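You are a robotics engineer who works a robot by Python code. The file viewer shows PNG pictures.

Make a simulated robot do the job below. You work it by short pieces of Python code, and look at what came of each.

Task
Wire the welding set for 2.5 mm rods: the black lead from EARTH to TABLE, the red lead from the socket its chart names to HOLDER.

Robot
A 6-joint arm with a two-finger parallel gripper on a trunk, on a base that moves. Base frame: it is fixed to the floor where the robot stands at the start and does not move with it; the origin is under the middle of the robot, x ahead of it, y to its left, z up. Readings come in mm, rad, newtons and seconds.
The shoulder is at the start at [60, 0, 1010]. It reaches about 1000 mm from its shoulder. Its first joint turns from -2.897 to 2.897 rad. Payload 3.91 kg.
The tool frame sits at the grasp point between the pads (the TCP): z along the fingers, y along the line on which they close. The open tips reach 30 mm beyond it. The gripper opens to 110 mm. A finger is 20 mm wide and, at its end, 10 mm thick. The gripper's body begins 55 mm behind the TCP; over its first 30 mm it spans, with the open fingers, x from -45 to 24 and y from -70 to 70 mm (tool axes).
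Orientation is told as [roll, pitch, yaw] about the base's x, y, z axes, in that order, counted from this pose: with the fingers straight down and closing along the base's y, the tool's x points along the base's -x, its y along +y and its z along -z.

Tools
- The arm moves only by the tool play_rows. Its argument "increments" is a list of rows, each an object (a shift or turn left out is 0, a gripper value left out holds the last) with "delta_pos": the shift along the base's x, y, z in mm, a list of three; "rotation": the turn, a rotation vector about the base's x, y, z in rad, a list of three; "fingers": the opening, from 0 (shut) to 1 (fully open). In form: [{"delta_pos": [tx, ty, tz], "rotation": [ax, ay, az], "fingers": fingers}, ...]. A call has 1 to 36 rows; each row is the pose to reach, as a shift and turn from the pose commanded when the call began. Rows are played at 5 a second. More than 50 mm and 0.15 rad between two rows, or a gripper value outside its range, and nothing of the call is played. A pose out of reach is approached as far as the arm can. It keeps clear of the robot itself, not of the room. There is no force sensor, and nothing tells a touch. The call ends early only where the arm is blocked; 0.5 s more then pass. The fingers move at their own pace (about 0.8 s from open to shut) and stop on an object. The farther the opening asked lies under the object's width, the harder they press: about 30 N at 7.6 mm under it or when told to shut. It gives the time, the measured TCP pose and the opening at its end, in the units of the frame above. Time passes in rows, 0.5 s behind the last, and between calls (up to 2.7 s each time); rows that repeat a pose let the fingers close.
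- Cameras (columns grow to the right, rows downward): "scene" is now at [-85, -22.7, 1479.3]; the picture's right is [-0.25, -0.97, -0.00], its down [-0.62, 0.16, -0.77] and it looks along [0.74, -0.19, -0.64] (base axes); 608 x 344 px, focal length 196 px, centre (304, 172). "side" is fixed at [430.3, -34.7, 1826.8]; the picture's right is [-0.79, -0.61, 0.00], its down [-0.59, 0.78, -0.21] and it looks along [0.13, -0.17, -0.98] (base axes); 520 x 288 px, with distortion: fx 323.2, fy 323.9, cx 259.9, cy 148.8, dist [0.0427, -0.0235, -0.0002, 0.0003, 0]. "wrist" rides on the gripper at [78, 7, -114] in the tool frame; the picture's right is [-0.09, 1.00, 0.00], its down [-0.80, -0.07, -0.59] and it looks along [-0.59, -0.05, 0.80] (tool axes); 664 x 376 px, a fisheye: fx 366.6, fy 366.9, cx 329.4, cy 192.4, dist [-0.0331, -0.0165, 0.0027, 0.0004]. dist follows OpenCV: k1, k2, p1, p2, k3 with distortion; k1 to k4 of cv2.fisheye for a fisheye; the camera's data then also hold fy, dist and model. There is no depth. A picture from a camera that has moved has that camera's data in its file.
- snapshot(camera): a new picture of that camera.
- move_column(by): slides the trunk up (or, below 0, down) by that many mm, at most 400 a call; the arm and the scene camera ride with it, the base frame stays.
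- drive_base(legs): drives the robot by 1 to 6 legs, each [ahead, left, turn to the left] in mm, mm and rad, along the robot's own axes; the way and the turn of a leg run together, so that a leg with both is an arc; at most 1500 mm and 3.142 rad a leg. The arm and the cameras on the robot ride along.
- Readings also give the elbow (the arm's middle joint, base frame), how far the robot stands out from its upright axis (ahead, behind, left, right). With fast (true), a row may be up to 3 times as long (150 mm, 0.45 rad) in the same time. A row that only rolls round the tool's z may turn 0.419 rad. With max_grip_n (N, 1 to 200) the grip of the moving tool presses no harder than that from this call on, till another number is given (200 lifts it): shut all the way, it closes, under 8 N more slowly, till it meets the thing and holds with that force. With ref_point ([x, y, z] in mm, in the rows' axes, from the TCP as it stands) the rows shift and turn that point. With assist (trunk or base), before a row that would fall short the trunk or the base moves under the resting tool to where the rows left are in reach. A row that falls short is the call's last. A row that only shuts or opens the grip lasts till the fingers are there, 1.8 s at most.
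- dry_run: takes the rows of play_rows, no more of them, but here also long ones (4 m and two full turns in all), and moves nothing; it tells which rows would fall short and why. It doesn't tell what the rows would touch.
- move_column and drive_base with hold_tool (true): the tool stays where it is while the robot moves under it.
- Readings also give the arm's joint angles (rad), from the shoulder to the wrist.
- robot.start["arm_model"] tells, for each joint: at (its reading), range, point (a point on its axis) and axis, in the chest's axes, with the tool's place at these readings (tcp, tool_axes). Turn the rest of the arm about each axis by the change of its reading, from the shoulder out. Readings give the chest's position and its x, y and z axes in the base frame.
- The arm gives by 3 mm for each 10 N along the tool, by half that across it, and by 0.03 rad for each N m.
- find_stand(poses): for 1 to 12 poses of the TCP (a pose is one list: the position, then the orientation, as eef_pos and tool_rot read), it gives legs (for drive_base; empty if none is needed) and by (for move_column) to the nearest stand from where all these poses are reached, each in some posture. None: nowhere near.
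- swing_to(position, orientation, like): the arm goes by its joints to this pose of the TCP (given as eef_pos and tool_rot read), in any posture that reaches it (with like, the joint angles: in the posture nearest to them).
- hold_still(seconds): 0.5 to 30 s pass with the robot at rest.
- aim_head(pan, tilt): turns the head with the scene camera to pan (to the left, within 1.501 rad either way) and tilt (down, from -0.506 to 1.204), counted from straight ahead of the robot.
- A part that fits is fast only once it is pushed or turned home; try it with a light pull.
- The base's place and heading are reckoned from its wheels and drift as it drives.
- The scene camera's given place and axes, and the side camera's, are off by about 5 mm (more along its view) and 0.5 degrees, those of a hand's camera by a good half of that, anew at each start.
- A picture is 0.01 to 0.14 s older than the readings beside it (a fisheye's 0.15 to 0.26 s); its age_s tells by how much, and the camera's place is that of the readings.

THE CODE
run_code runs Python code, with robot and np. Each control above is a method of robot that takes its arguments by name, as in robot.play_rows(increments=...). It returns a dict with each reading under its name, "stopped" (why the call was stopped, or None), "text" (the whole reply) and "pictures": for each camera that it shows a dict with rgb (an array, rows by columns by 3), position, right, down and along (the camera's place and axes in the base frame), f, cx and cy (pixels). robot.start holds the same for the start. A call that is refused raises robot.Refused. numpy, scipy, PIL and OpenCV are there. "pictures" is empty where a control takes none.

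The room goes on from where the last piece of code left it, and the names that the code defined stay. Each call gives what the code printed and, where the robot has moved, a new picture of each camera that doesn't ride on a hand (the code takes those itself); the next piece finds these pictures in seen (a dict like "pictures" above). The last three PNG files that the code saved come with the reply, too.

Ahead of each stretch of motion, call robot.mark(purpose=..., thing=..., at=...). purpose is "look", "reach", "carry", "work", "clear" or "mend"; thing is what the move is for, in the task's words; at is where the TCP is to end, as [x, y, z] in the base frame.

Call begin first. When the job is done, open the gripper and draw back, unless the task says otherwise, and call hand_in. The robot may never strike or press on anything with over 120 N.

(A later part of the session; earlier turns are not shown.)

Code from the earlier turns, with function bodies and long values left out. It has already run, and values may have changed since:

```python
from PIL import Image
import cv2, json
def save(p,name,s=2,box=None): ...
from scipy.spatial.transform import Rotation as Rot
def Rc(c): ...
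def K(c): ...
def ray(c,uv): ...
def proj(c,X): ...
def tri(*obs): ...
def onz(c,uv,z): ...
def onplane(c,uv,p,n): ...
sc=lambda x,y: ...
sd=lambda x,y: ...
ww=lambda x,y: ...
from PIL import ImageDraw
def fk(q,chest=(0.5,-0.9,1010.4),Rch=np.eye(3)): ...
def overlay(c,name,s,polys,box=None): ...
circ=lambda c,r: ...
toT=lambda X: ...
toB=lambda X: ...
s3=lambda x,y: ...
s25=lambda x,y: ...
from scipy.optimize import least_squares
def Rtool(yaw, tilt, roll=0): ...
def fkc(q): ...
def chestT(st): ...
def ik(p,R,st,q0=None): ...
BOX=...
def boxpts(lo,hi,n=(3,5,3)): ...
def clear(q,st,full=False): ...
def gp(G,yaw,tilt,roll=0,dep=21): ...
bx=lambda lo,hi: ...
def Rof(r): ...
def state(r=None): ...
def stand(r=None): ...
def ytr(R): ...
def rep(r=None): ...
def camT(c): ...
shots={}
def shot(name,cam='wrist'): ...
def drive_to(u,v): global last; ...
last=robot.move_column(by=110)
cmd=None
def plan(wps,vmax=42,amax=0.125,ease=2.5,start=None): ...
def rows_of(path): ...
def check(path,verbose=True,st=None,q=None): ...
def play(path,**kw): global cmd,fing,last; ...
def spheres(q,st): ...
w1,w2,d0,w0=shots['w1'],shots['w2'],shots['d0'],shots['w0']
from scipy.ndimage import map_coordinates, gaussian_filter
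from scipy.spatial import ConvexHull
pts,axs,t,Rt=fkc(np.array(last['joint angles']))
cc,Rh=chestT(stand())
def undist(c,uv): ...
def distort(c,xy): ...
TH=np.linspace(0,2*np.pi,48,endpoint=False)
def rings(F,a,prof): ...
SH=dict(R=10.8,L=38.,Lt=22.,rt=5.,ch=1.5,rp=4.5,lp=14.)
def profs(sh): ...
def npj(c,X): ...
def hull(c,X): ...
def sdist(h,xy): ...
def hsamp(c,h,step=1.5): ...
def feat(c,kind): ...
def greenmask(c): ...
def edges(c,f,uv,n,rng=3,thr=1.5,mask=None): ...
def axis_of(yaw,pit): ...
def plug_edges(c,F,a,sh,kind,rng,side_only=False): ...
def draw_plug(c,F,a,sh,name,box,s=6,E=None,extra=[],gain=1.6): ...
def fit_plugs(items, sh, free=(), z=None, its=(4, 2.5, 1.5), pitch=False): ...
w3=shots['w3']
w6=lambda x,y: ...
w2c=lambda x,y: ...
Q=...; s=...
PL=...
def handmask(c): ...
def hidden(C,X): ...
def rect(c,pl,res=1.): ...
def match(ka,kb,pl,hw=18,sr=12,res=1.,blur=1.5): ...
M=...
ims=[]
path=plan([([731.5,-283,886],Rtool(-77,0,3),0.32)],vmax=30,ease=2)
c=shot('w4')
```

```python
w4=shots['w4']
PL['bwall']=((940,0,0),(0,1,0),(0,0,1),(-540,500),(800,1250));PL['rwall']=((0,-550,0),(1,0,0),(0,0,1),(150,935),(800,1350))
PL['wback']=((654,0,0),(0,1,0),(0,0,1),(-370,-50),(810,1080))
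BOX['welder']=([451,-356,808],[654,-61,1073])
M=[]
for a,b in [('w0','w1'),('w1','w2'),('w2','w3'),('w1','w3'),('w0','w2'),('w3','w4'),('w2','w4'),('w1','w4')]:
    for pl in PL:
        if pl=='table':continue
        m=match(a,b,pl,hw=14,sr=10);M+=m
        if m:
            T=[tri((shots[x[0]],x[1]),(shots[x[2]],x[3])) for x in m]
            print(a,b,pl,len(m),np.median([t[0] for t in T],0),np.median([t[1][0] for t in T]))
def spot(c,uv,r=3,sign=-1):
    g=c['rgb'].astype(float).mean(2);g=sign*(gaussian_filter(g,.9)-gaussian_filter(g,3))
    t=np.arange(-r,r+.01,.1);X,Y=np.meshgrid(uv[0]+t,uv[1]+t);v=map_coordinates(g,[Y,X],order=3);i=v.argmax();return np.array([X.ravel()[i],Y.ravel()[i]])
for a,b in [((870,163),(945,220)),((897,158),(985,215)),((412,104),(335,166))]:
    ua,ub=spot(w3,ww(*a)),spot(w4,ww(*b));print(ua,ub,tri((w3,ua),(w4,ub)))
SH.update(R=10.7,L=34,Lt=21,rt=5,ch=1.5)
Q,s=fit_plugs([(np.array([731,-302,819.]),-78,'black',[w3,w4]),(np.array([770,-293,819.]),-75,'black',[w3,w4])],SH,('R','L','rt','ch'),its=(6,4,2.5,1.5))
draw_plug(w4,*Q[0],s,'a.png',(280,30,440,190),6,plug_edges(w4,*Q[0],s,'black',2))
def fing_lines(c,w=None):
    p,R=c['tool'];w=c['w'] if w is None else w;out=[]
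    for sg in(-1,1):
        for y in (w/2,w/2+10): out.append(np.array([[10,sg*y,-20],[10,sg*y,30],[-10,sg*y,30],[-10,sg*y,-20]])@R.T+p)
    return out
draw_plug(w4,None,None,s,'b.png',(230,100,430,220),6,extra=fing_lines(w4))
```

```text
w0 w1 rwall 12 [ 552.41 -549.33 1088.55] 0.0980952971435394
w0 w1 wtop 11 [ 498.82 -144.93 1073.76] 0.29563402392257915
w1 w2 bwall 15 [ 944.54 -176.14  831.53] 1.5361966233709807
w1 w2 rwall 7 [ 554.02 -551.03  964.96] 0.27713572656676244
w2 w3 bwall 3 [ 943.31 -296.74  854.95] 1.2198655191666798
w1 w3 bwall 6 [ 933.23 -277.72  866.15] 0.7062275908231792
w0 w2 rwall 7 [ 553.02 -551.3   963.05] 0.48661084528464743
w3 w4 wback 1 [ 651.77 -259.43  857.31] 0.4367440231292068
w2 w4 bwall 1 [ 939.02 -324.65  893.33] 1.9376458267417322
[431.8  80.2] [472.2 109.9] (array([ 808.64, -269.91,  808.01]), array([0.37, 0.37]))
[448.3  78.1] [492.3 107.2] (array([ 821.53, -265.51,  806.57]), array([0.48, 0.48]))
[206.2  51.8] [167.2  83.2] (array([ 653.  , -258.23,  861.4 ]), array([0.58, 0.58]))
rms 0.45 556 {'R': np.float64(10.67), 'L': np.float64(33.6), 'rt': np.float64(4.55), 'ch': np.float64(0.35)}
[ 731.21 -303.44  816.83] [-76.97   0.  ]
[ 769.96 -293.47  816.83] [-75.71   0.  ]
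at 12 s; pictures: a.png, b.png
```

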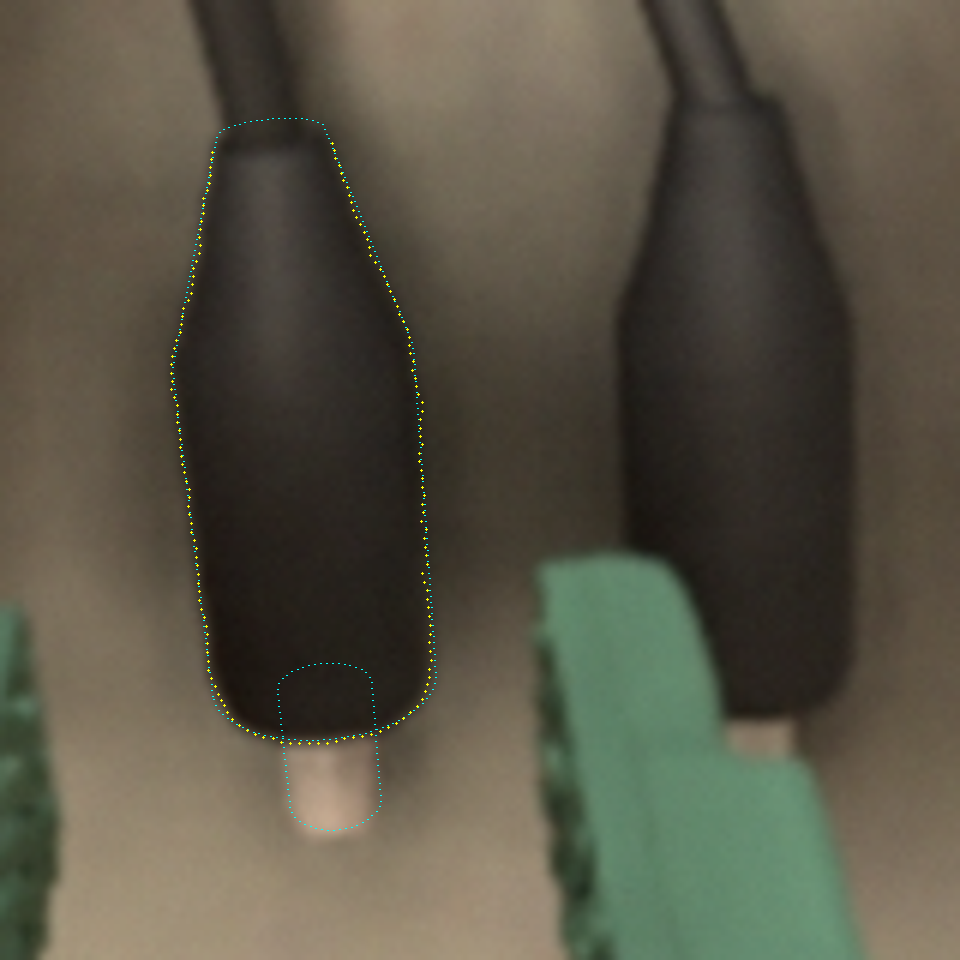

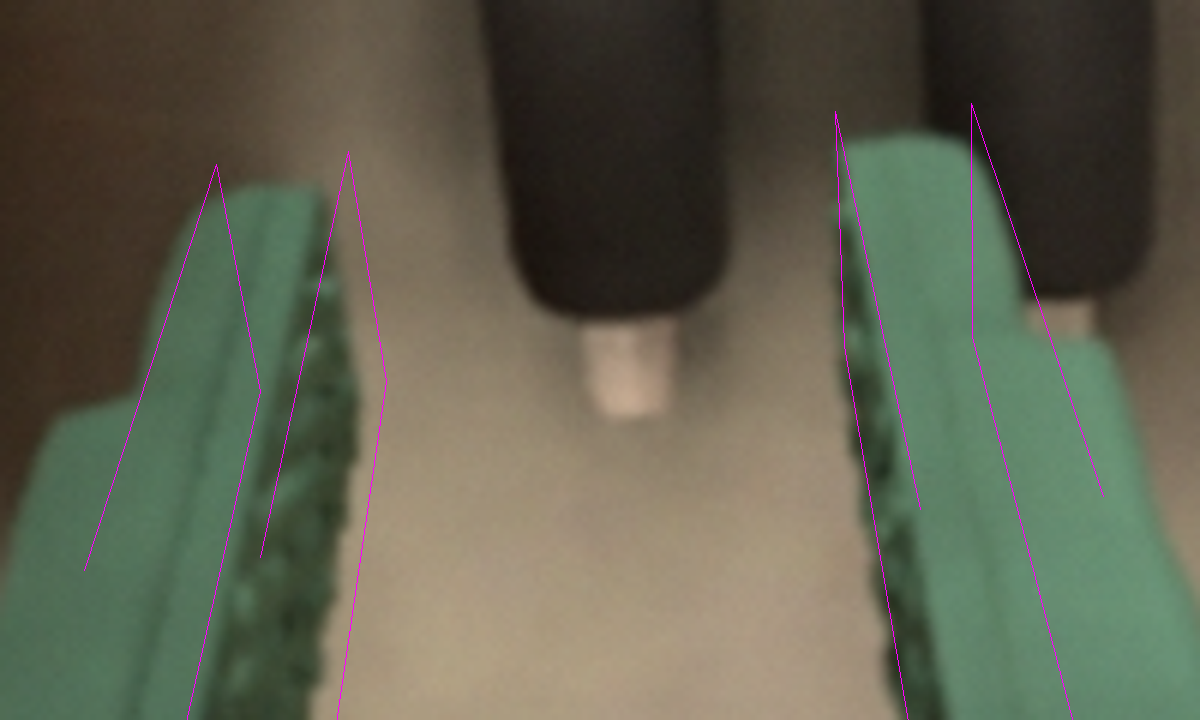

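```python
for a,b in [((870,163),(945,220)),((897,158),(985,215)),((412,104),(335,166))]:
    M.append(('w3',spot(w3,ww(*a)),'w4',spot(w4,ww(*b)),'spot'))
M+=[('w1',ww(516,288),'w2',ww(254,360),'h'),('w0',ww(805,350),'w1',ww(1005,50),'h'),('w1',ww(701,347),'w2',ww(797,177),'h'),('w1',ww(729,372),'w2',ww(861,176),'h'),
    ('w2',ww(797,177),'w4',ww(1150,50),'h'),('w2',ww(797,177),'w3',ww(1021,23),'h'),('w2',ww(463,252),'w3',ww(591,401),'h'),('w2',ww(528,301),'w3',ww(735,423),'h'),('w2',ww(463,252),'w1',ww(511,218),'h')]
FG=[('w1',[(408,281),(905,242),(308,360),(1007,306)]),('w2',[(503,269),(807,243),(413,343),(908,309)]),('w4',[(568,263),(739,247),(478,339),(831,314)])]
keys=['w0','w1','w2','w3','w4']
Pm=np.mean([shots[k]['tool'][1].T@(shots[k]['position']-shots[k]['tool'][0]) for k in keys],0)
Rm=Rot.from_matrix([shots[k]['tool'][1].T@Rc(shots[k]).T for k in keys]).mean().as_matrix()  # cam->tool
def toolpose(c,wc=.5):
    Rt=Rc(c).T@Rm.T;pt=c['position']-Rt@Pm
    R=Rot.from_matrix([Rt,c['tool'][1]]).mean([wc,1-wc]).as_matrix();return wc*pt+(1-wc)*c['tool'][0],R
def mk(c,p,R,m):
    d=dict(c);Rw=R@Rot.from_rotvec(m[3:6]/1000).as_matrix()@Rm;d['position']=p+R@(Pm+m[:3]);d['right'],d['down'],d['along']=Rw.T;d['tool']=(p,R);return d
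def BA(wc,keys,M,FG,odo={'w0'}):
    TP={k:toolpose(shots[k],wc) for k in keys};n=len(keys)
    U=[(a,np.r_[undist(w4,ua)[0],1],b,np.r_[undist(w4,ub)[0],1],1. if t=='h' else .4) for a,ua,b,ub,t in M]
    def cams(x): return {k:mk(shots[k],TP[k][0]+x[6+6*i:9+6*i],Rot.from_rotvec(x[9+6*i:12+6*i]/1000).as_matrix()@TP[k][1],x[:6]) for i,k in enumerate(keys)}
    def res(x):
        C=cams(x);RR={k:Rc(C[k]).T for k in C};r=[]
        for a,ua,b,ub,sg in U:
            da=RR[a]@ua;db=RR[b]@ub;da/=np.linalg.norm(da);db/=np.linalg.norm(db);t=C[b]['position']-C[a]['position'];t/=np.linalg.norm(t)
            r.append(np.dot(t,np.cross(da,db))/np.sqrt(np.sum(np.cross(t,da)**2)+np.sum(np.cross(t,db)**2))*366/sg)
        c0=mk(w4,np.zeros(3),np.eye(3),x[:6]);f=x[6+6*n:]
        for k,uv in FG:
            h=shots[k]['w']/2;X=[[f[0],-h-f[1],f[2]],[f[0],h+f[1],f[2]],[f[3],-h-f[4],f[5]],[f[3],h+f[4],f[5]]]
            r+=list(((proj(c0,X)-np.array([ww(*a) for a in uv]))/.7).ravel())
        pr=[x[:3]/2,x[3:6]/3.5,(f[:3]-[9,0,29])/[1.,1.5,1.]]
        for i,k in enumerate(keys): pr+=[x[6+6*i:9+6*i]/([2,2,.5] if k in odo else .4),x[9+6*i:12+6*i]/([1,1,4] if k in odo else 1)]
        return np.r_[r,np.concatenate(pr)]
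    r=least_squares(res,np.r_[np.zeros(6+6*n),9,0,29,10,14,10],loss='soft_l1')
    cov=np.linalg.inv(r.jac.T@r.jac)
    print('wc',wc,'cost',round(r.cost,1),'mount',r.x[:6],'+-',np.sqrt(np.diag(cov))[:6],'fing',r.x[6+6*n:])
    return r,cams(r.x)
for wc in (0,1,.5):
    r,C=BA(wc,keys,M,FG);print(r.x[6:36].reshape(-1,6))
    print([tri((C[a],ua),(C[b],ub))[0] for a,ua,b,ub,t in M if t=='spot'])
    Q,s=fit_plugs([(np.array([731,-302,817.]),-77,'black',[C['w3'],C['w4']]),(np.array([770,-293,817.]),-75,'black',[C['w3'],C['w4']])],SH,('R','L','rt','ch'),its=(4,2.5,1.5))
```

```text
wc 0 cost 63.9 mount [ 1.36  0.44  0.65  1.71 -2.22 -1.98] +- [1.13 0.41 1.49 1.91 1.89 2.38] fing [ 9.26  1.48 28.77  9.33 15.69 -0.18]
[[ 0.9  -0.14 -0.11 -0.02  0.1   1.72]
 [-0.22  0.14 -0.08  1.    0.09 -0.45]
 [-0.02 -0.64  0.2  -1.97  0.82  0.13]
 [ 0.88 -0.14 -0.04 -0.09 -0.21  0.46]
 [-0.2   0.64  0.    0.    0.05 -0.02]]
[array([ 810.79, -269.55,  803.43]), array([ 823.68, -264.89,  802.48]), array([ 652.05, -258.25,  856.98])]
rms 0.37 558 {'R': np.float64(10.74), 'L': np.float64(34.76), 'rt': np.float64(4.61), 'ch': np.float64(1.28)}
[ 732.19 -303.17  814.82] [-76.84   0.  ]
[ 771.26 -293.37  814.82] [-75.59   0.  ]
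wc 1 cost 62.9 mount [ 1.42  0.85  0.75  3.84 -3.09 -0.61] +- [1.14 0.44 1.5  2.12 1.95 2.22] fing [ 9.24  1.47 28.74  9.27 15.75 -0.12]
[[-0.28  0.8  -0.18  0.19  0.28 -0.21]
 [-0.03  0.09  0.05  0.55 -0.54 -0.03]
 [-0.25 -0.33  0.04 -1.01  3.   -0.13]
 [ 0.39 -0.18  0.03 -0.11 -0.23  0.17]
 [-0.03  0.48 -0.01  0.02  0.02  0.11]]
[array([ 809.98, -270.21,  803.6 ]), array([ 822.82, -265.54,  802.7 ]), array([ 652.02, -258.2 ,  858.5 ])]
rms 0.36 559 {'R': np.float64(10.77), 'L': np.float64(34.74), 'rt': np.float64(4.65), 'ch': np.float64(1.12)}
[ 731.42 -303.99  814.36] [-76.94   0.  ]
[ 770.59 -294.17  814.36] [-75.7   0. ]
wc 0.5 cost 62.7 mount [ 1.41  0.66  0.68  2.86 -2.66 -1.31] +- [1.14 0.43 1.49 2.04 1.91 2.28] fing [ 9.25  1.49 28.75  9.3  15.73 -0.15]
[[ 0.26  0.36 -0.16  0.1   0.2   0.78]
 [-0.12  0.12 -0.01  0.79 -0.23 -0.25]
 [-0.13 -0.47  0.11 -1.48  1.69  0.02]
 [ 0.63 -0.16  0.   -0.1  -0.24  0.31]
 [-0.11  0.56 -0.    0.01  0.04  0.04]]
[array([ 810.38, -269.87,  803.55]), array([ 823.25, -265.2 ,  802.62]), array([ 652.02, -258.23,  857.73])]
rms 0.36 560 {'R': np.float64(10.75), 'L': np.float64(34.75), 'rt': np.float64(4.64), 'ch': np.float64(1.23)}
[ 731.81 -303.56  814.69] [-76.89   0.  ]
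[ 770.92 -293.74  814.69] [-75.65   0.  ]
at 12 s; pictures: none, as the robot has not moved
```

```python
MOUNT=r.x[:6].copy();SH.update(R=10.75,L=34.75,Lt=19,rt=5.2,ch=1.2,rp=4.5,lp=14)
def cal(c): return mk(c,*toolpose(c,.5),MOUNT)
def shot(name,cam='wrist'):
    c=camT(robot.snapshot(camera=cam)['pictures'][cam]);c['tool']=state();c['w']=last['width'];shots[name]=c;return cal(c) if cam=='wrist' else c
off=cmd[0]-C['w4']['tool'][0];print('off',off)
p,R=gp([727.5,-285.1,814.7],-77,0,3,23.3)
path=plan([(p+off+[1.2,0,24],R,29/110),(p+off,R,29/110)],vmax=16,ease=2)
print(check(path,False),len(path))
play(path)
c=shot('w5');save(c,'a.png',6,(230,60,430,250));print(c['tool'][0],p)
Q5,_=fit_plugs([(np.array([731.8,-303.6,814.7]),-77,'black',[cal(shots['w3']),cal(shots['w4']),c])],SH,('R',),its=(4,2.5,1.5))
print(c['tool'][1].T@(Q5[0][0]-c['tool'][0]))
```

```text
off [ 2.59 -2.92  0.07]
(17.0, 'body', 'welder') 6
t 13.0 stop None tcpT [ 730.39 -286.09  838.3 ] yaw/tilt/roll [-76.95  -0.34   3.09] w 29.5 q [21.03 62.8   0.   79.7  -1.49 40.28 66.58] stand [ 165.75 -122.7     9.38 1120.2 ]
[ 729.65 -286.17  838.77] [ 728.69 -284.83  837.97]
rms 0.68 406 {'R': np.float64(10.58)}
[ 731.27 -304.01  813.09] [-76.58   0.  ]
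[-17.91  -1.05  25.66]
at 13 s; pictures: scene, side, a.png
```

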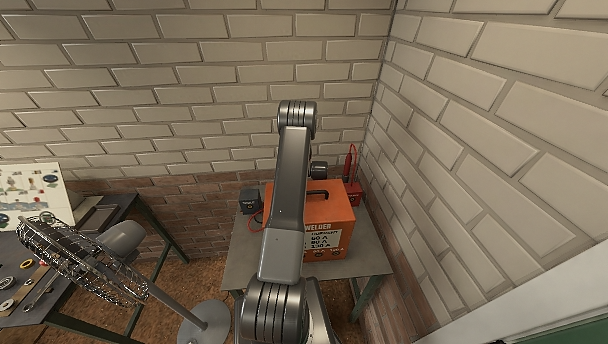

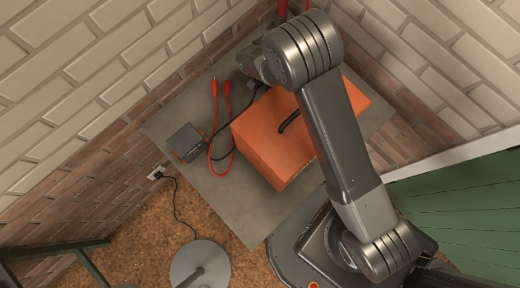

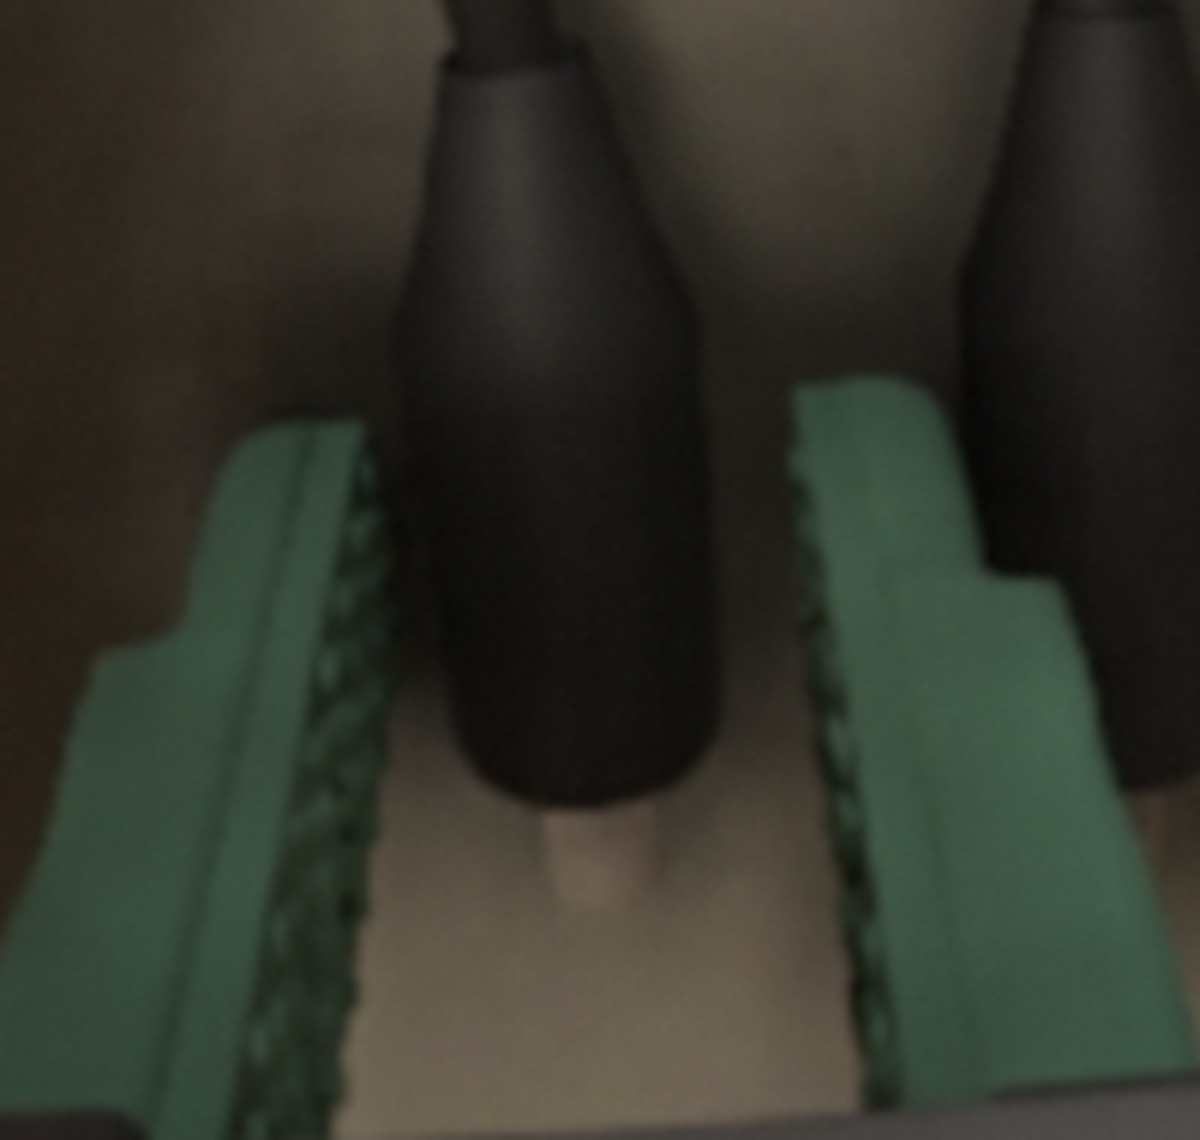

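```python
p,R=cmd;p2=p+[-1,0.3,-3]
play([(p2,R,29/110),(p2,R,0.)])
c=shot('w6');save(c,'a.png',6,(230,60,430,250));print(c['tool'][0])
```

```text
t 13.7 stop None tcpT [ 729.91 -285.05  835.7 ] yaw/tilt/roll [-77.    -0.46   3.04] w 20.7 q [20.91 63.08  0.   79.58 -1.49 40.22 66.58] stand [ 165.66 -122.72    9.38 1120.2 ]
[ 729.42 -285.55  835.25]
at 14 s; pictures: scene, side, a.png
```

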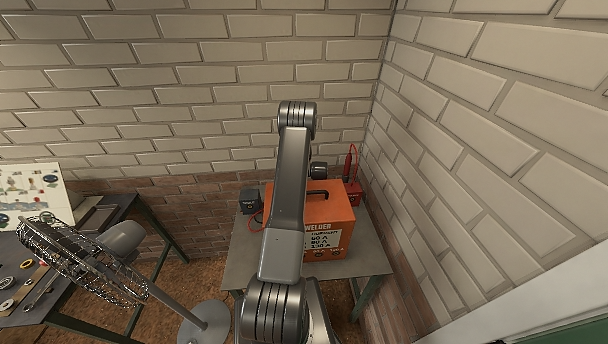

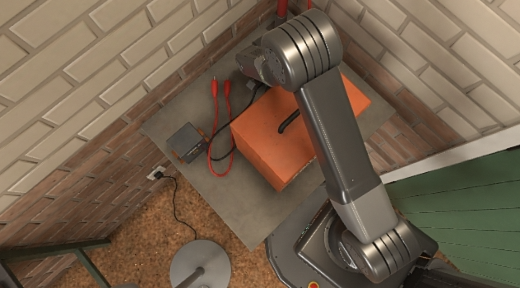

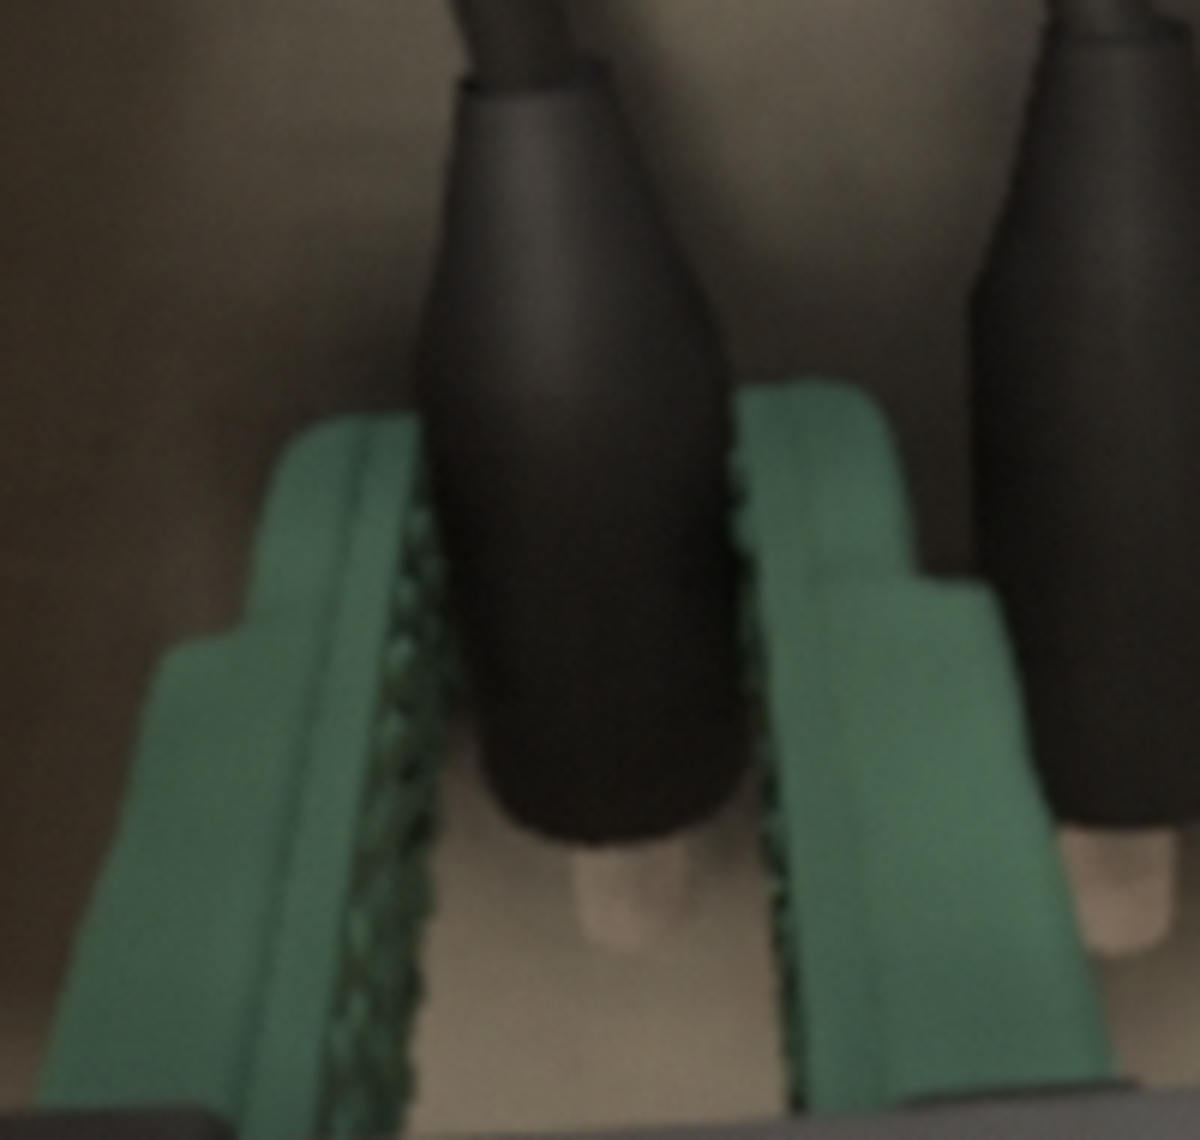

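```python
def inhand(c,x0,kind='black',its=(4,2.5,1.5),fixpitch=None,sh=None,zprior=None):
    # plug in tool frame: F=(x,y,z), yaw, pitch ; axis passes y=0 at the pads
    sh=sh or SH;c0=mk(c,np.zeros(3),np.eye(3),MOUNT)
    def un(x):
        a=np.array([-np.cos(np.radians(x[4])),np.sin(np.radians(x[3])),np.sin(np.radians(x[4]))]);return x[:3],a/np.linalg.norm(a)
    x=np.array(x0,float)
    for rng in its:
        E=undist(c0,plug_edges(c0,*un(x),sh,kind,rng))
        def res(x):
            r=sdist(hull(c0,rings(*un(x),profs(sh)[0])),E)*c0['f']
            return np.r_[r,(x[4]-(fixpitch or 0))*(0 if fixpitch is None else 30),0 if zprior is None else (x[2]-zprior)*30]
        r=least_squares(res,x,loss='soft_l1',f_scale=.3);x=r.x
    print('inhand',x,'rms',np.sqrt(np.mean(r.fun**2)).round(2),len(E));return x,un(x),c0
x6,(F6,a6),c0=inhand(shots['w6'],[-18,0,22.5,0,0],fixpitch=0,zprior=22.3)
print(tri((w1,ww(458,240)),(d0,sd(765,201))),tri((d0,sd(303,606)),(C['w0'],ww(826,461))))
path=plan([([736,-272,890],Rtool(-77,0,3)),([742,-160,955],Rtool(-70,0,2)),([705,-5,975],Rtool(-40,0,0)),([640,46,915],Rtool(-5,0,0)),([632,47,895],Rtool(0,0,0))],vmax=36)
print(check(path))
print(robot.dry_run(increments=rows_of(path))['text'])
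```

```text
inhand [-18.75   1.22  22.3    1.49   0.  ] rms 0.46 114
(array([ 707.92, -444.56,  875.56]), array([2.86, 2.86])) (array([709.51,  44.66, 866.45]), array([0.22, 0.22]))
0 [ 731.   -286.75  841.8 ] [-77.  -0.   3.] 0 [21. 63.  0. 80. -2. 40. 67.] 0 (17.0, 'body', 'welder')
1 [ 733.11 -282.87  861.82] [-77.  -0.   3.] 0 [20. 61.  0. 80. -2. 42. 67.] 0 (19.0, 'body', 'welder')
2 [ 736.31 -270.04  893.21] [-76.99  -0.     3.  ] 0 [19. 57.  0. 81. -2. 45. 68.] 0 (22.0, 'body', 'welder')
3 [ 738.72 -245.83  916.98] [-76.05  -0.     2.84] 0 [16. 54.  0. 82. -1. 47. 70.] 0 (24.0, 'body', 'welder')
4 [ 740.48 -216.54  934.46] [-74.32  -0.     2.57] 0 [13. 52.  0. 83. -1. 48. 71.] 0 (25.0, 'body', 'welder')
5 [ 741.65 -185.08  947.73] [-72.09   0.     2.25] 0 [10. 50.  0. 83. -1. 49. 72.] 0 (26.0, 'body', 'welder')
6 [ 741.83 -152.12  956.69] [-69.23  -0.     1.92] 0 [ 6. 49.  0. 84. -1. 49. 73.] 0 (25.0, 'body', 'welder')
7 [ 738.35 -118.66  962.72] [-64.91  -0.03   1.5 ] 0 [ 3. 47.  0. 85. -1. 49. 72.] 0 (20.0, 'body', 'welder')
8 [732.05 -85.41 967.55] [-59.46  -0.06   1.04] 0 [-1. 46.  0. 86. -0. 48. 70.] 0 (13.0, 'body', 'welder')
9 [723.61 -52.61 971.46] [-53.04  -0.05   0.57] 0 [-5. 45.  0. 88. -0. 48. 68.] 0 (5.0, 'body', 'welder')
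10 [714.08 -24.18 974.08] [-46.25  -0.02   0.19] 0 [-8. 44.  0. 89. -0. 47. 64.] 0 (14.0, 'body', 'welder')
11 [704.19  -3.73 974.98] [-39.45   0.    -0.01] 0 [-11.  44.   0.  90.   0.  46.  60.] 0 (17.0, 'body', 'welder')
12 [692.88  11.1  971.29] [-32.65   0.    -0.06] 0 [-13.  44.   0.  91.   0.  45.  55.] 0 (24.0, 'body', 'welder')
13 [680.01  23.88 962.33] [-25.85   0.01  -0.06] 0 [-15.  44.   0.  93.   0.  43.  50.] 0 (29.0, 'body', 'welder')
14 [666.49  34.23 949.43] [-19.05   0.01  -0.04] 0 [-17.  45.   0.  95.   0.  40.  45.] 0 (35.0, 'body', 'welder')
15 [653.13  41.72 933.7 ] [-12.24   0.    -0.01] 0 [-19.  46.   0.  97.   0.  37.  40.] 0 (41.0, 'body', 'welder')
16 [640.75  45.86 916.18] [-5.44 -0.    0.  ] 0 [-20.  47.   0.  99.   0.  34.  35.] 0 (46.0, 'body', 'welder')
17 [634.13  46.87 901.01] [-1.36  0.   -0.  ] 0 [-20.  49.   0. 100.   0.  31.  31.] 0 (48.0, 'body', 'welder')
18 [632.  47. 895.] [ 0. -0. -0.] 0 [-21.  50.   0. 100.   0.  30.  30.] 0 (49.0, 'body', 'Tbox')
(5.0, 'body', 'welder')
every row is in reach
at 14 s; pictures: scene, side
```

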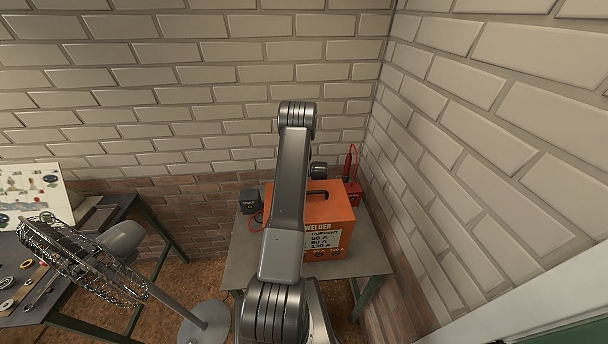

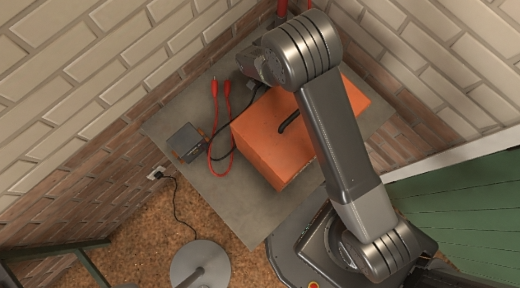

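```python
ST=np.array([715,45,860.])
def vis(path,X,base,name):
    im=Image.fromarray(np.clip(base['rgb']*1.6,0,255).astype(np.uint8)).resize((1328,752));d=ImageDraw.Draw(im)
    for i,(p,R,f) in enumerate(path):
        c=mk(base,p,R,MOUNT)
        if (Rc(c)@(X-c['position']))[2]<50:continue
        uv=proj(c,[X+[0,13*np.cos(t),13*np.sin(t)] for t in np.linspace(0,6.3,20)])*2
        d.line([tuple(x) for x in uv],fill=(0,255,255));d.text(tuple(uv.mean(0)),str(i),fill=(255,255,0))
    im.save(name)
wpsT=[([738,-272,890],Rtool(-77,0,3)),([752,-160,955],Rtool(-73,0,2)),([738,-35,980],Rtool(-58,0,0)),([680,12,965],Rtool(-36,0,0)),([645,32,915],Rtool(-12,0,0)),([655,45,885],Rtool(0,0,0)),([672,45,882],Rtool(0,0,0))]
path=plan(wpsT,vmax=36)
print(check(path));vis(path,ST,shots['w6'],'a.png')
```

```text
0 [ 731.15 -286.76  841.73] [-77.  -0.   3.] 0 [21. 63.  0. 80. -2. 40. 67.] 0 (17.0, 'body', 'welder')
1 [ 733.76 -282.94  861.53] [-77.  -0.   3.] 0 [20. 61.  0. 80. -2. 42. 67.] 0 (20.0, 'body', 'welder')
2 [ 738.47 -270.45  892.57] [-77.   0.   3.] 0 [19. 57.  0. 80. -2. 45. 68.] 0 (24.0, 'body', 'welder')
3 [ 743.59 -246.58  915.81] [-76.5   -0.     2.86] 0 [16. 55.  0. 81. -1. 47. 70.] 0 (29.0, 'body', 'welder')
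4 [ 747.9  -217.51  932.67] [-75.54  -0.     2.6 ] 0 [13. 53.  0. 81. -1. 49. 72.] 0 (33.0, 'body', 'welder')
5 [ 750.97 -186.48  945.97] [-74.28   0.     2.29] 0 [10. 51.  0. 82. -1. 50. 74.] 0 (35.0, 'body', 'welder')
6 [ 751.96 -154.34  956.7 ] [-72.68  -0.     1.93] 0 [ 7. 50.  0. 82. -1. 50. 76.] 0 (35.0, 'body', 'welder')
7 [ 750.54 -121.61  965.41] [-70.14  -0.01   1.41] 0 [ 3. 48.  0. 83. -0. 50. 77.] 0 (33.0, 'body', 'welder')
8 [747.54 -88.64 972.72] [-66.67  -0.     0.8 ] 0 [-0. 47.  0. 84. -0. 50. 77.] 0 (29.0, 'body', 'welder')
9 [742.78 -55.54 978.34] [-62.07   0.01   0.22] 0 [-4. 46.  0. 84. -0. 50. 76.] 0 (23.0, 'body', 'welder')
10 [733.76 -26.59 979.61] [-55.62  -0.01  -0.02] 0 [-7. 45.  0. 85.  0. 49. 72.] 0 (27.0, 'body', 'welder')
11 [715.21  -9.16 976.12] [-48.87  -0.02  -0.03] 0 [-10.  45.   0.  88.   0.  47.  68.] 0 (21.0, 'body', 'welder')
12 [694.96   3.39 970.82] [-42.12  -0.01  -0.01] 0 [-12.  44.   0.  91.   0.  45.  64.] 0 (18.0, 'body', 'welder')
13 [678.81  12.74 964.33] [-35.38   0.    -0.  ] 0 [-14.  43.   0.  94.   0.  43.  59.] 0 (15.0, 'body', 'welder')
14 [665.45  19.27 953.74] [-28.63   0.     0.  ] 0 [-15.  44.   0.  96.   0.  40.  53.] 0 (18.0, 'body', 'welder')
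15 [653.4   24.24 938.86] [-21.88  -0.     0.  ] 0 [-17.  45.   0.  98.   0.  37.  48.] 0 (22.0, 'body', 'welder')
16 [645.96  29.23 922.42] [-15.14  -0.     0.  ] 0 [-18.  46.   0.  99.   0.  34.  42.] 0 (28.0, 'body', 'welder')
17 [645.65  35.7  907.  ] [-8.39 -0.    0.  ] 0 [-18.  49.   0.  99.   0.  33.  36.] 0 (35.0, 'body', 'welder')
18 [650.19  43.13 891.32] [-1.64 -0.    0.  ] 0 [-19.  51.   0.  98.   0.  31.  30.] 0 (35.0, 'body', 'Tbox')
19 [665.25  45.   882.71] [ 0. -0. -0.] 0 [-18.  53.   0.  95.   0.  32.  28.] 0 (23.0, 'body', 'Tbox')
20 [672.  45. 882.] [ 0. -0. -0.] 0 [-18.  53.   0.  94.   0.  33.  27.] 0 (22.0, 'body', 'Tbox')
(15.0, 'body', 'welder')
at 14 s; pictures: a.png
```

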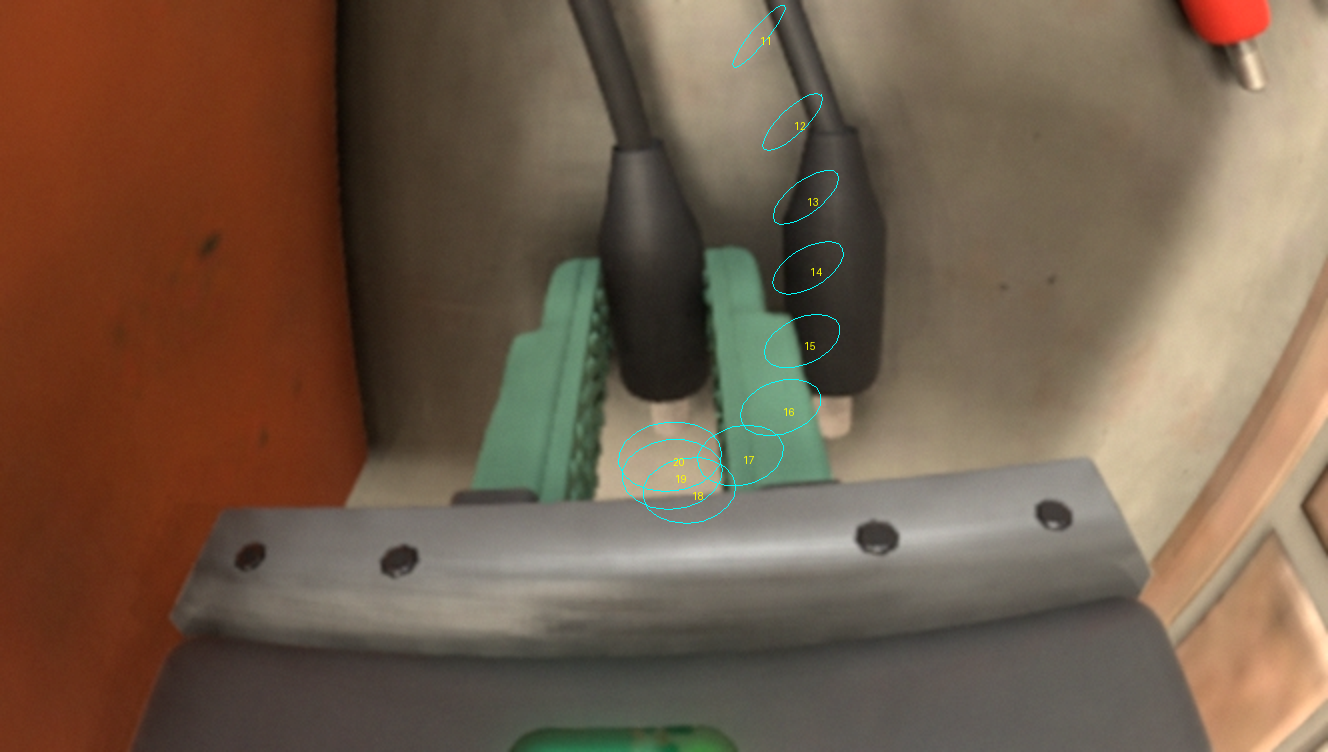

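```python
path=plan([([738,-272,890],Rtool(-77,0,3)),([752,-160,955],Rtool(-73,0,2)),([742,-40,980],Rtool(-60,0,0)),([699,12,972],Rtool(-43,0,0))],vmax=36)
print(check(path,False))
robot.mark(purpose='carry',thing='black lead',at=[float(x) for x in toB([696,45,882])])
play(path)
c=shot('w7');save(np.clip(c['rgb']*1.4,0,255).astype(np.uint8),'a.png',2);save(np.clip(c['rgb']*1.4,0,255).astype(np.uint8),'b.png',6,(300,0,500,160))
```

```text
(17.0, 'body', 'welder')
t 17.6 stop None tcpT [699.1   14.99 972.6 ] yaw/tilt/roll [-43.16  -0.06  -0.06] w 20.7 q [-13.01  43.72   0.    90.13   0.    46.12  65.49] stand [ 166.28 -119.77    9.38 1119.6 ]
at 18 s; pictures: scene, side, a.png, b.png
```

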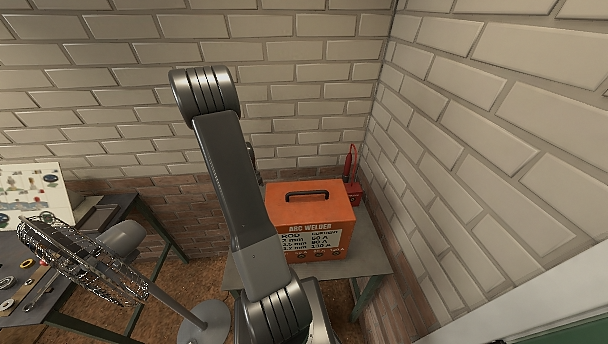

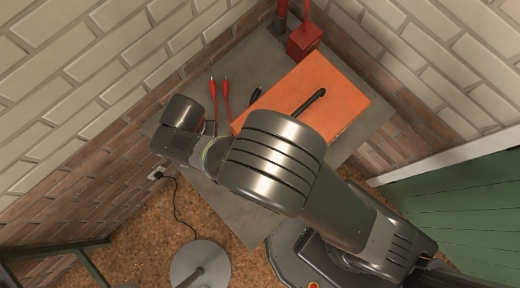

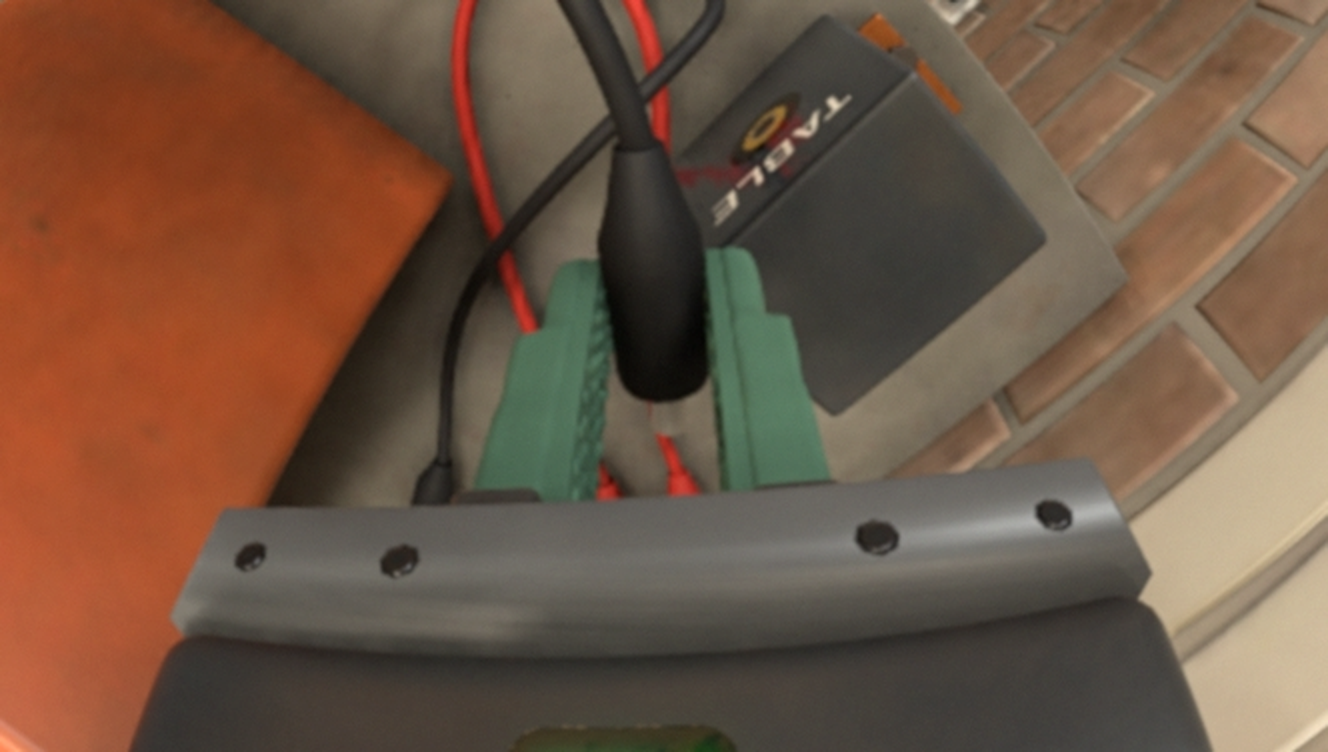

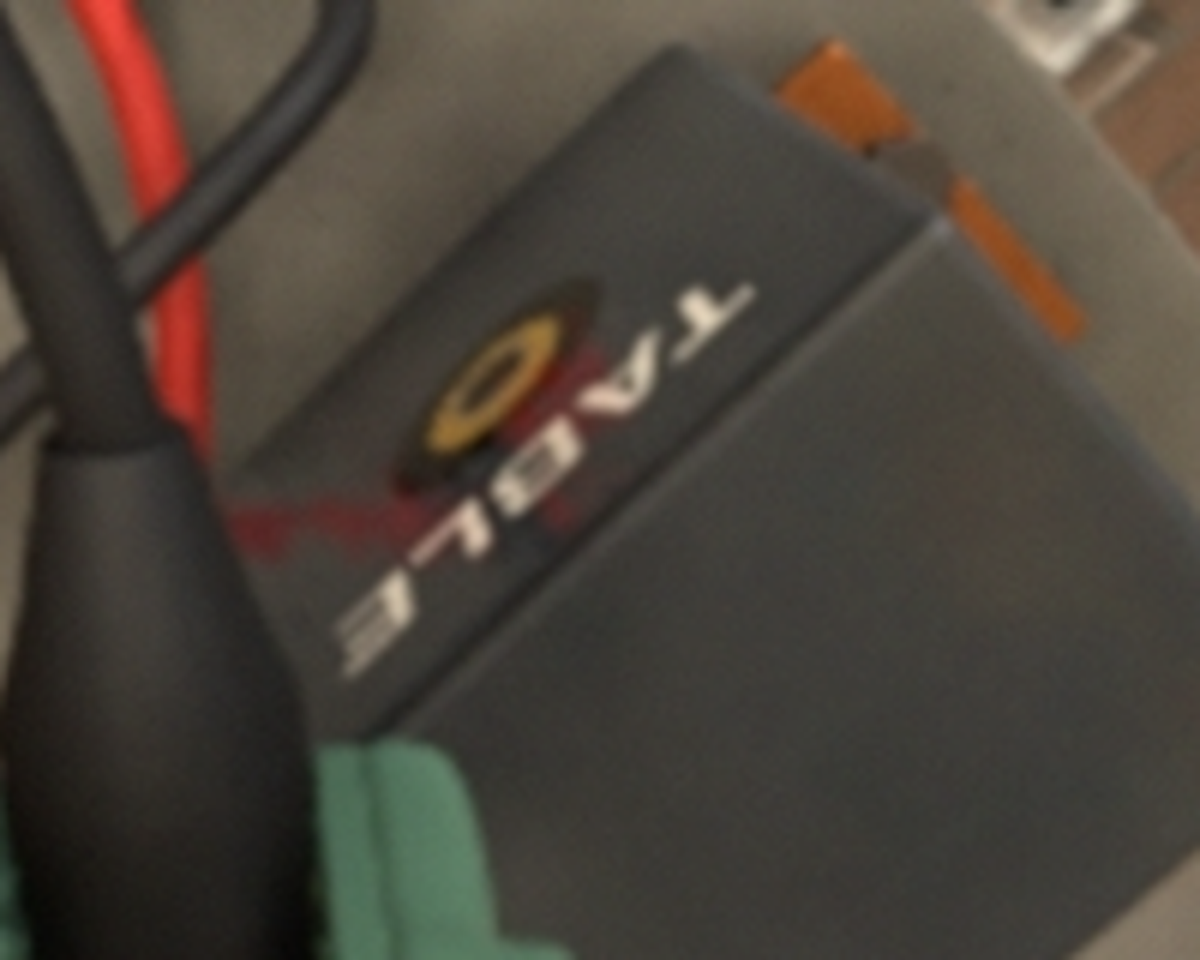

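```python
w7=c;ZT=802.7
b6=lambda x,y:(300+x/6-.5,y/6-.5)
A=onz(w7,b6(672,42),ZT);B=onz(w7,b6(240,468),ZT);print(A,B,np.degrees(np.arctan2(B[0]-A[0],A[1]-B[1])))
n=np.cross(A-B,[0,0,1]);n/=np.linalg.norm(n);print(n)
print('sock',onplane(w7,b6(495,383),A,n),'top',onplane(w7,b6(942,220),A,n),onplane(w7,b6(385,735),A,n))
print('ring',[onplane(w7,b6(*a),A,n) for a in [(558,315),(432,452),(597,283),(392,490),(520,357),(468,412)]])
print('b1 back',onz(w7,ww(440,461),813.3))
x7,(F7,a7),c0=inhand(shots['w7'],x6,fixpitch=0,zprior=22.3)
x7b,_,_=inhand(shots['w7'],x6)
x6b,_,_=inhand(shots['w6'],x6)
draw_plug(c0,F7,a7,SH,'a.png',(270,60,400,240),6,plug_edges(c0,F7,a7,SH,'black',2))
print(tri((w7,b6(495,383)),(C['w0'],ww(826,461))))
```

```text
[714.9   91.35 802.7 ] [715.55   8.7  802.7 ] 0.4450650903018422
[ 1.    0.01 -0.  ]
sock [715.24  47.61 858.25] top [714.9   91.37 912.21] [715.43  24.18 911.04]
ring [array([715.17,  57.74, 856.38]), array([715.32,  37.51, 860.22]), array([715.12,  63.39, 857.86]), array([715.37,  31.3 , 859.85]), array([715.21,  51.56, 857.79]), array([715.28,  43.3 , 858.96])]
b1 back [ 728.4  -190.27  813.3 ]
inhand [-18.78   0.74  22.3    0.91   0.  ] rms 0.48 111
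inhand [-18.41   0.68  23.07   0.56   5.59] rms 0.35 106
inhand [-18.73   1.17  22.65   1.33   1.59] rms 0.46 114
(array([714.98,  47.56, 859.86]), array([0.31, 0.31]))
at 18 s; pictures: a.png
```

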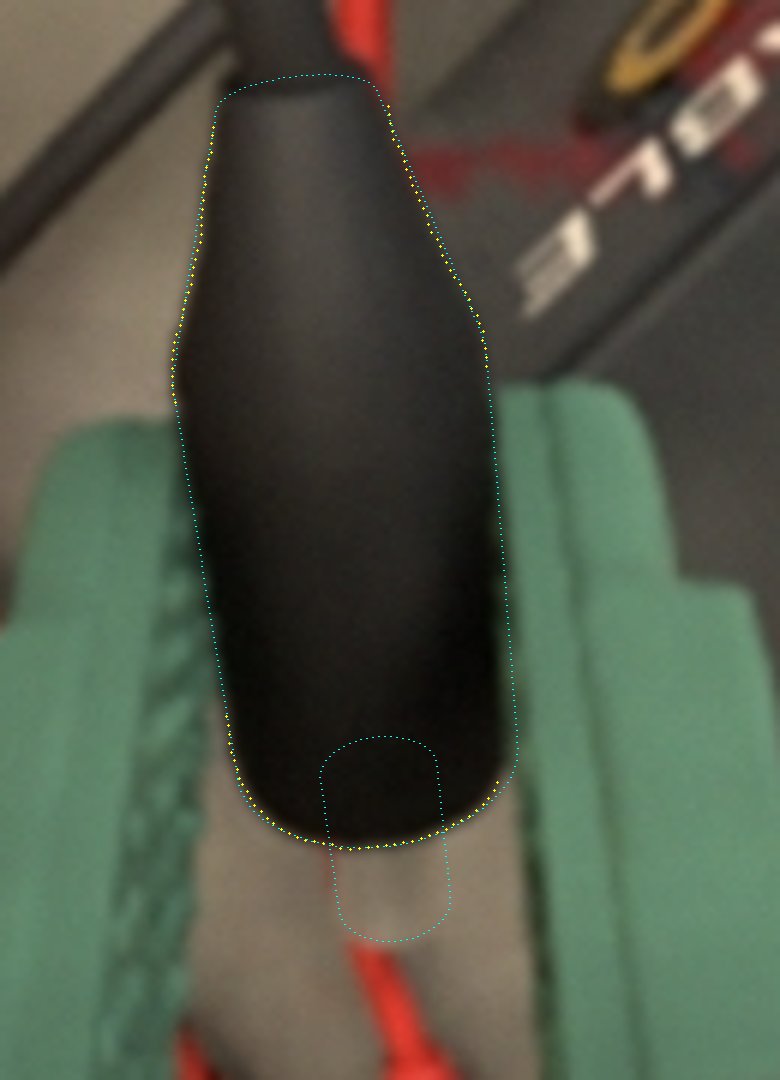

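```python
ST=np.array([715.1,47.6,859.]);TIP=np.array([-33.2,0.9,22.3])
off=cmd[0]-w7['tool'][0];print(off)
Rf=Rtool(0,0,0);pf=ST-[7,0,0]-Rf@TIP+off
path=plan([([668,34,945],Rtool(-22,0,0)),([662,43,900],Rtool(-4,0,0)),(pf,Rf)],vmax=28,amax=.12)
print(check(path,False),len(path))
play(path)
c=shot('w8');save(np.clip(c['rgb']*1.4,0,255).astype(np.uint8),'a.png',2)
ringT=lambda X,r:np.array([X+[0,r*np.cos(t),r*np.sin(t)] for t in np.linspace(0,2*np.pi,40)])
p,R=c['tool'];print(p+R@TIP)
draw_plug(c,p+R@F7,R@a7,SH,'b.png',(280,160,390,260),10,extra=[ringT(ST,10.2),ringT(ST,5)])
```

```text
[ 0.16 -2.27 -0.3 ]
(21.0, 'body', 'Tbox') 10
t 19.9 stop None tcpT [673.77  47.44 883.5 ] yaw/tilt/roll [-0.13 -0.29  0.23] w 20.6 q [-17.88  53.29   0.    93.11  -0.11  33.8   27.5 ] stand [ 166.24 -119.58    9.37 1119.6 ]
[707.26  47.66 860.79]
at 20 s; pictures: scene, side, a.png, b.png
```

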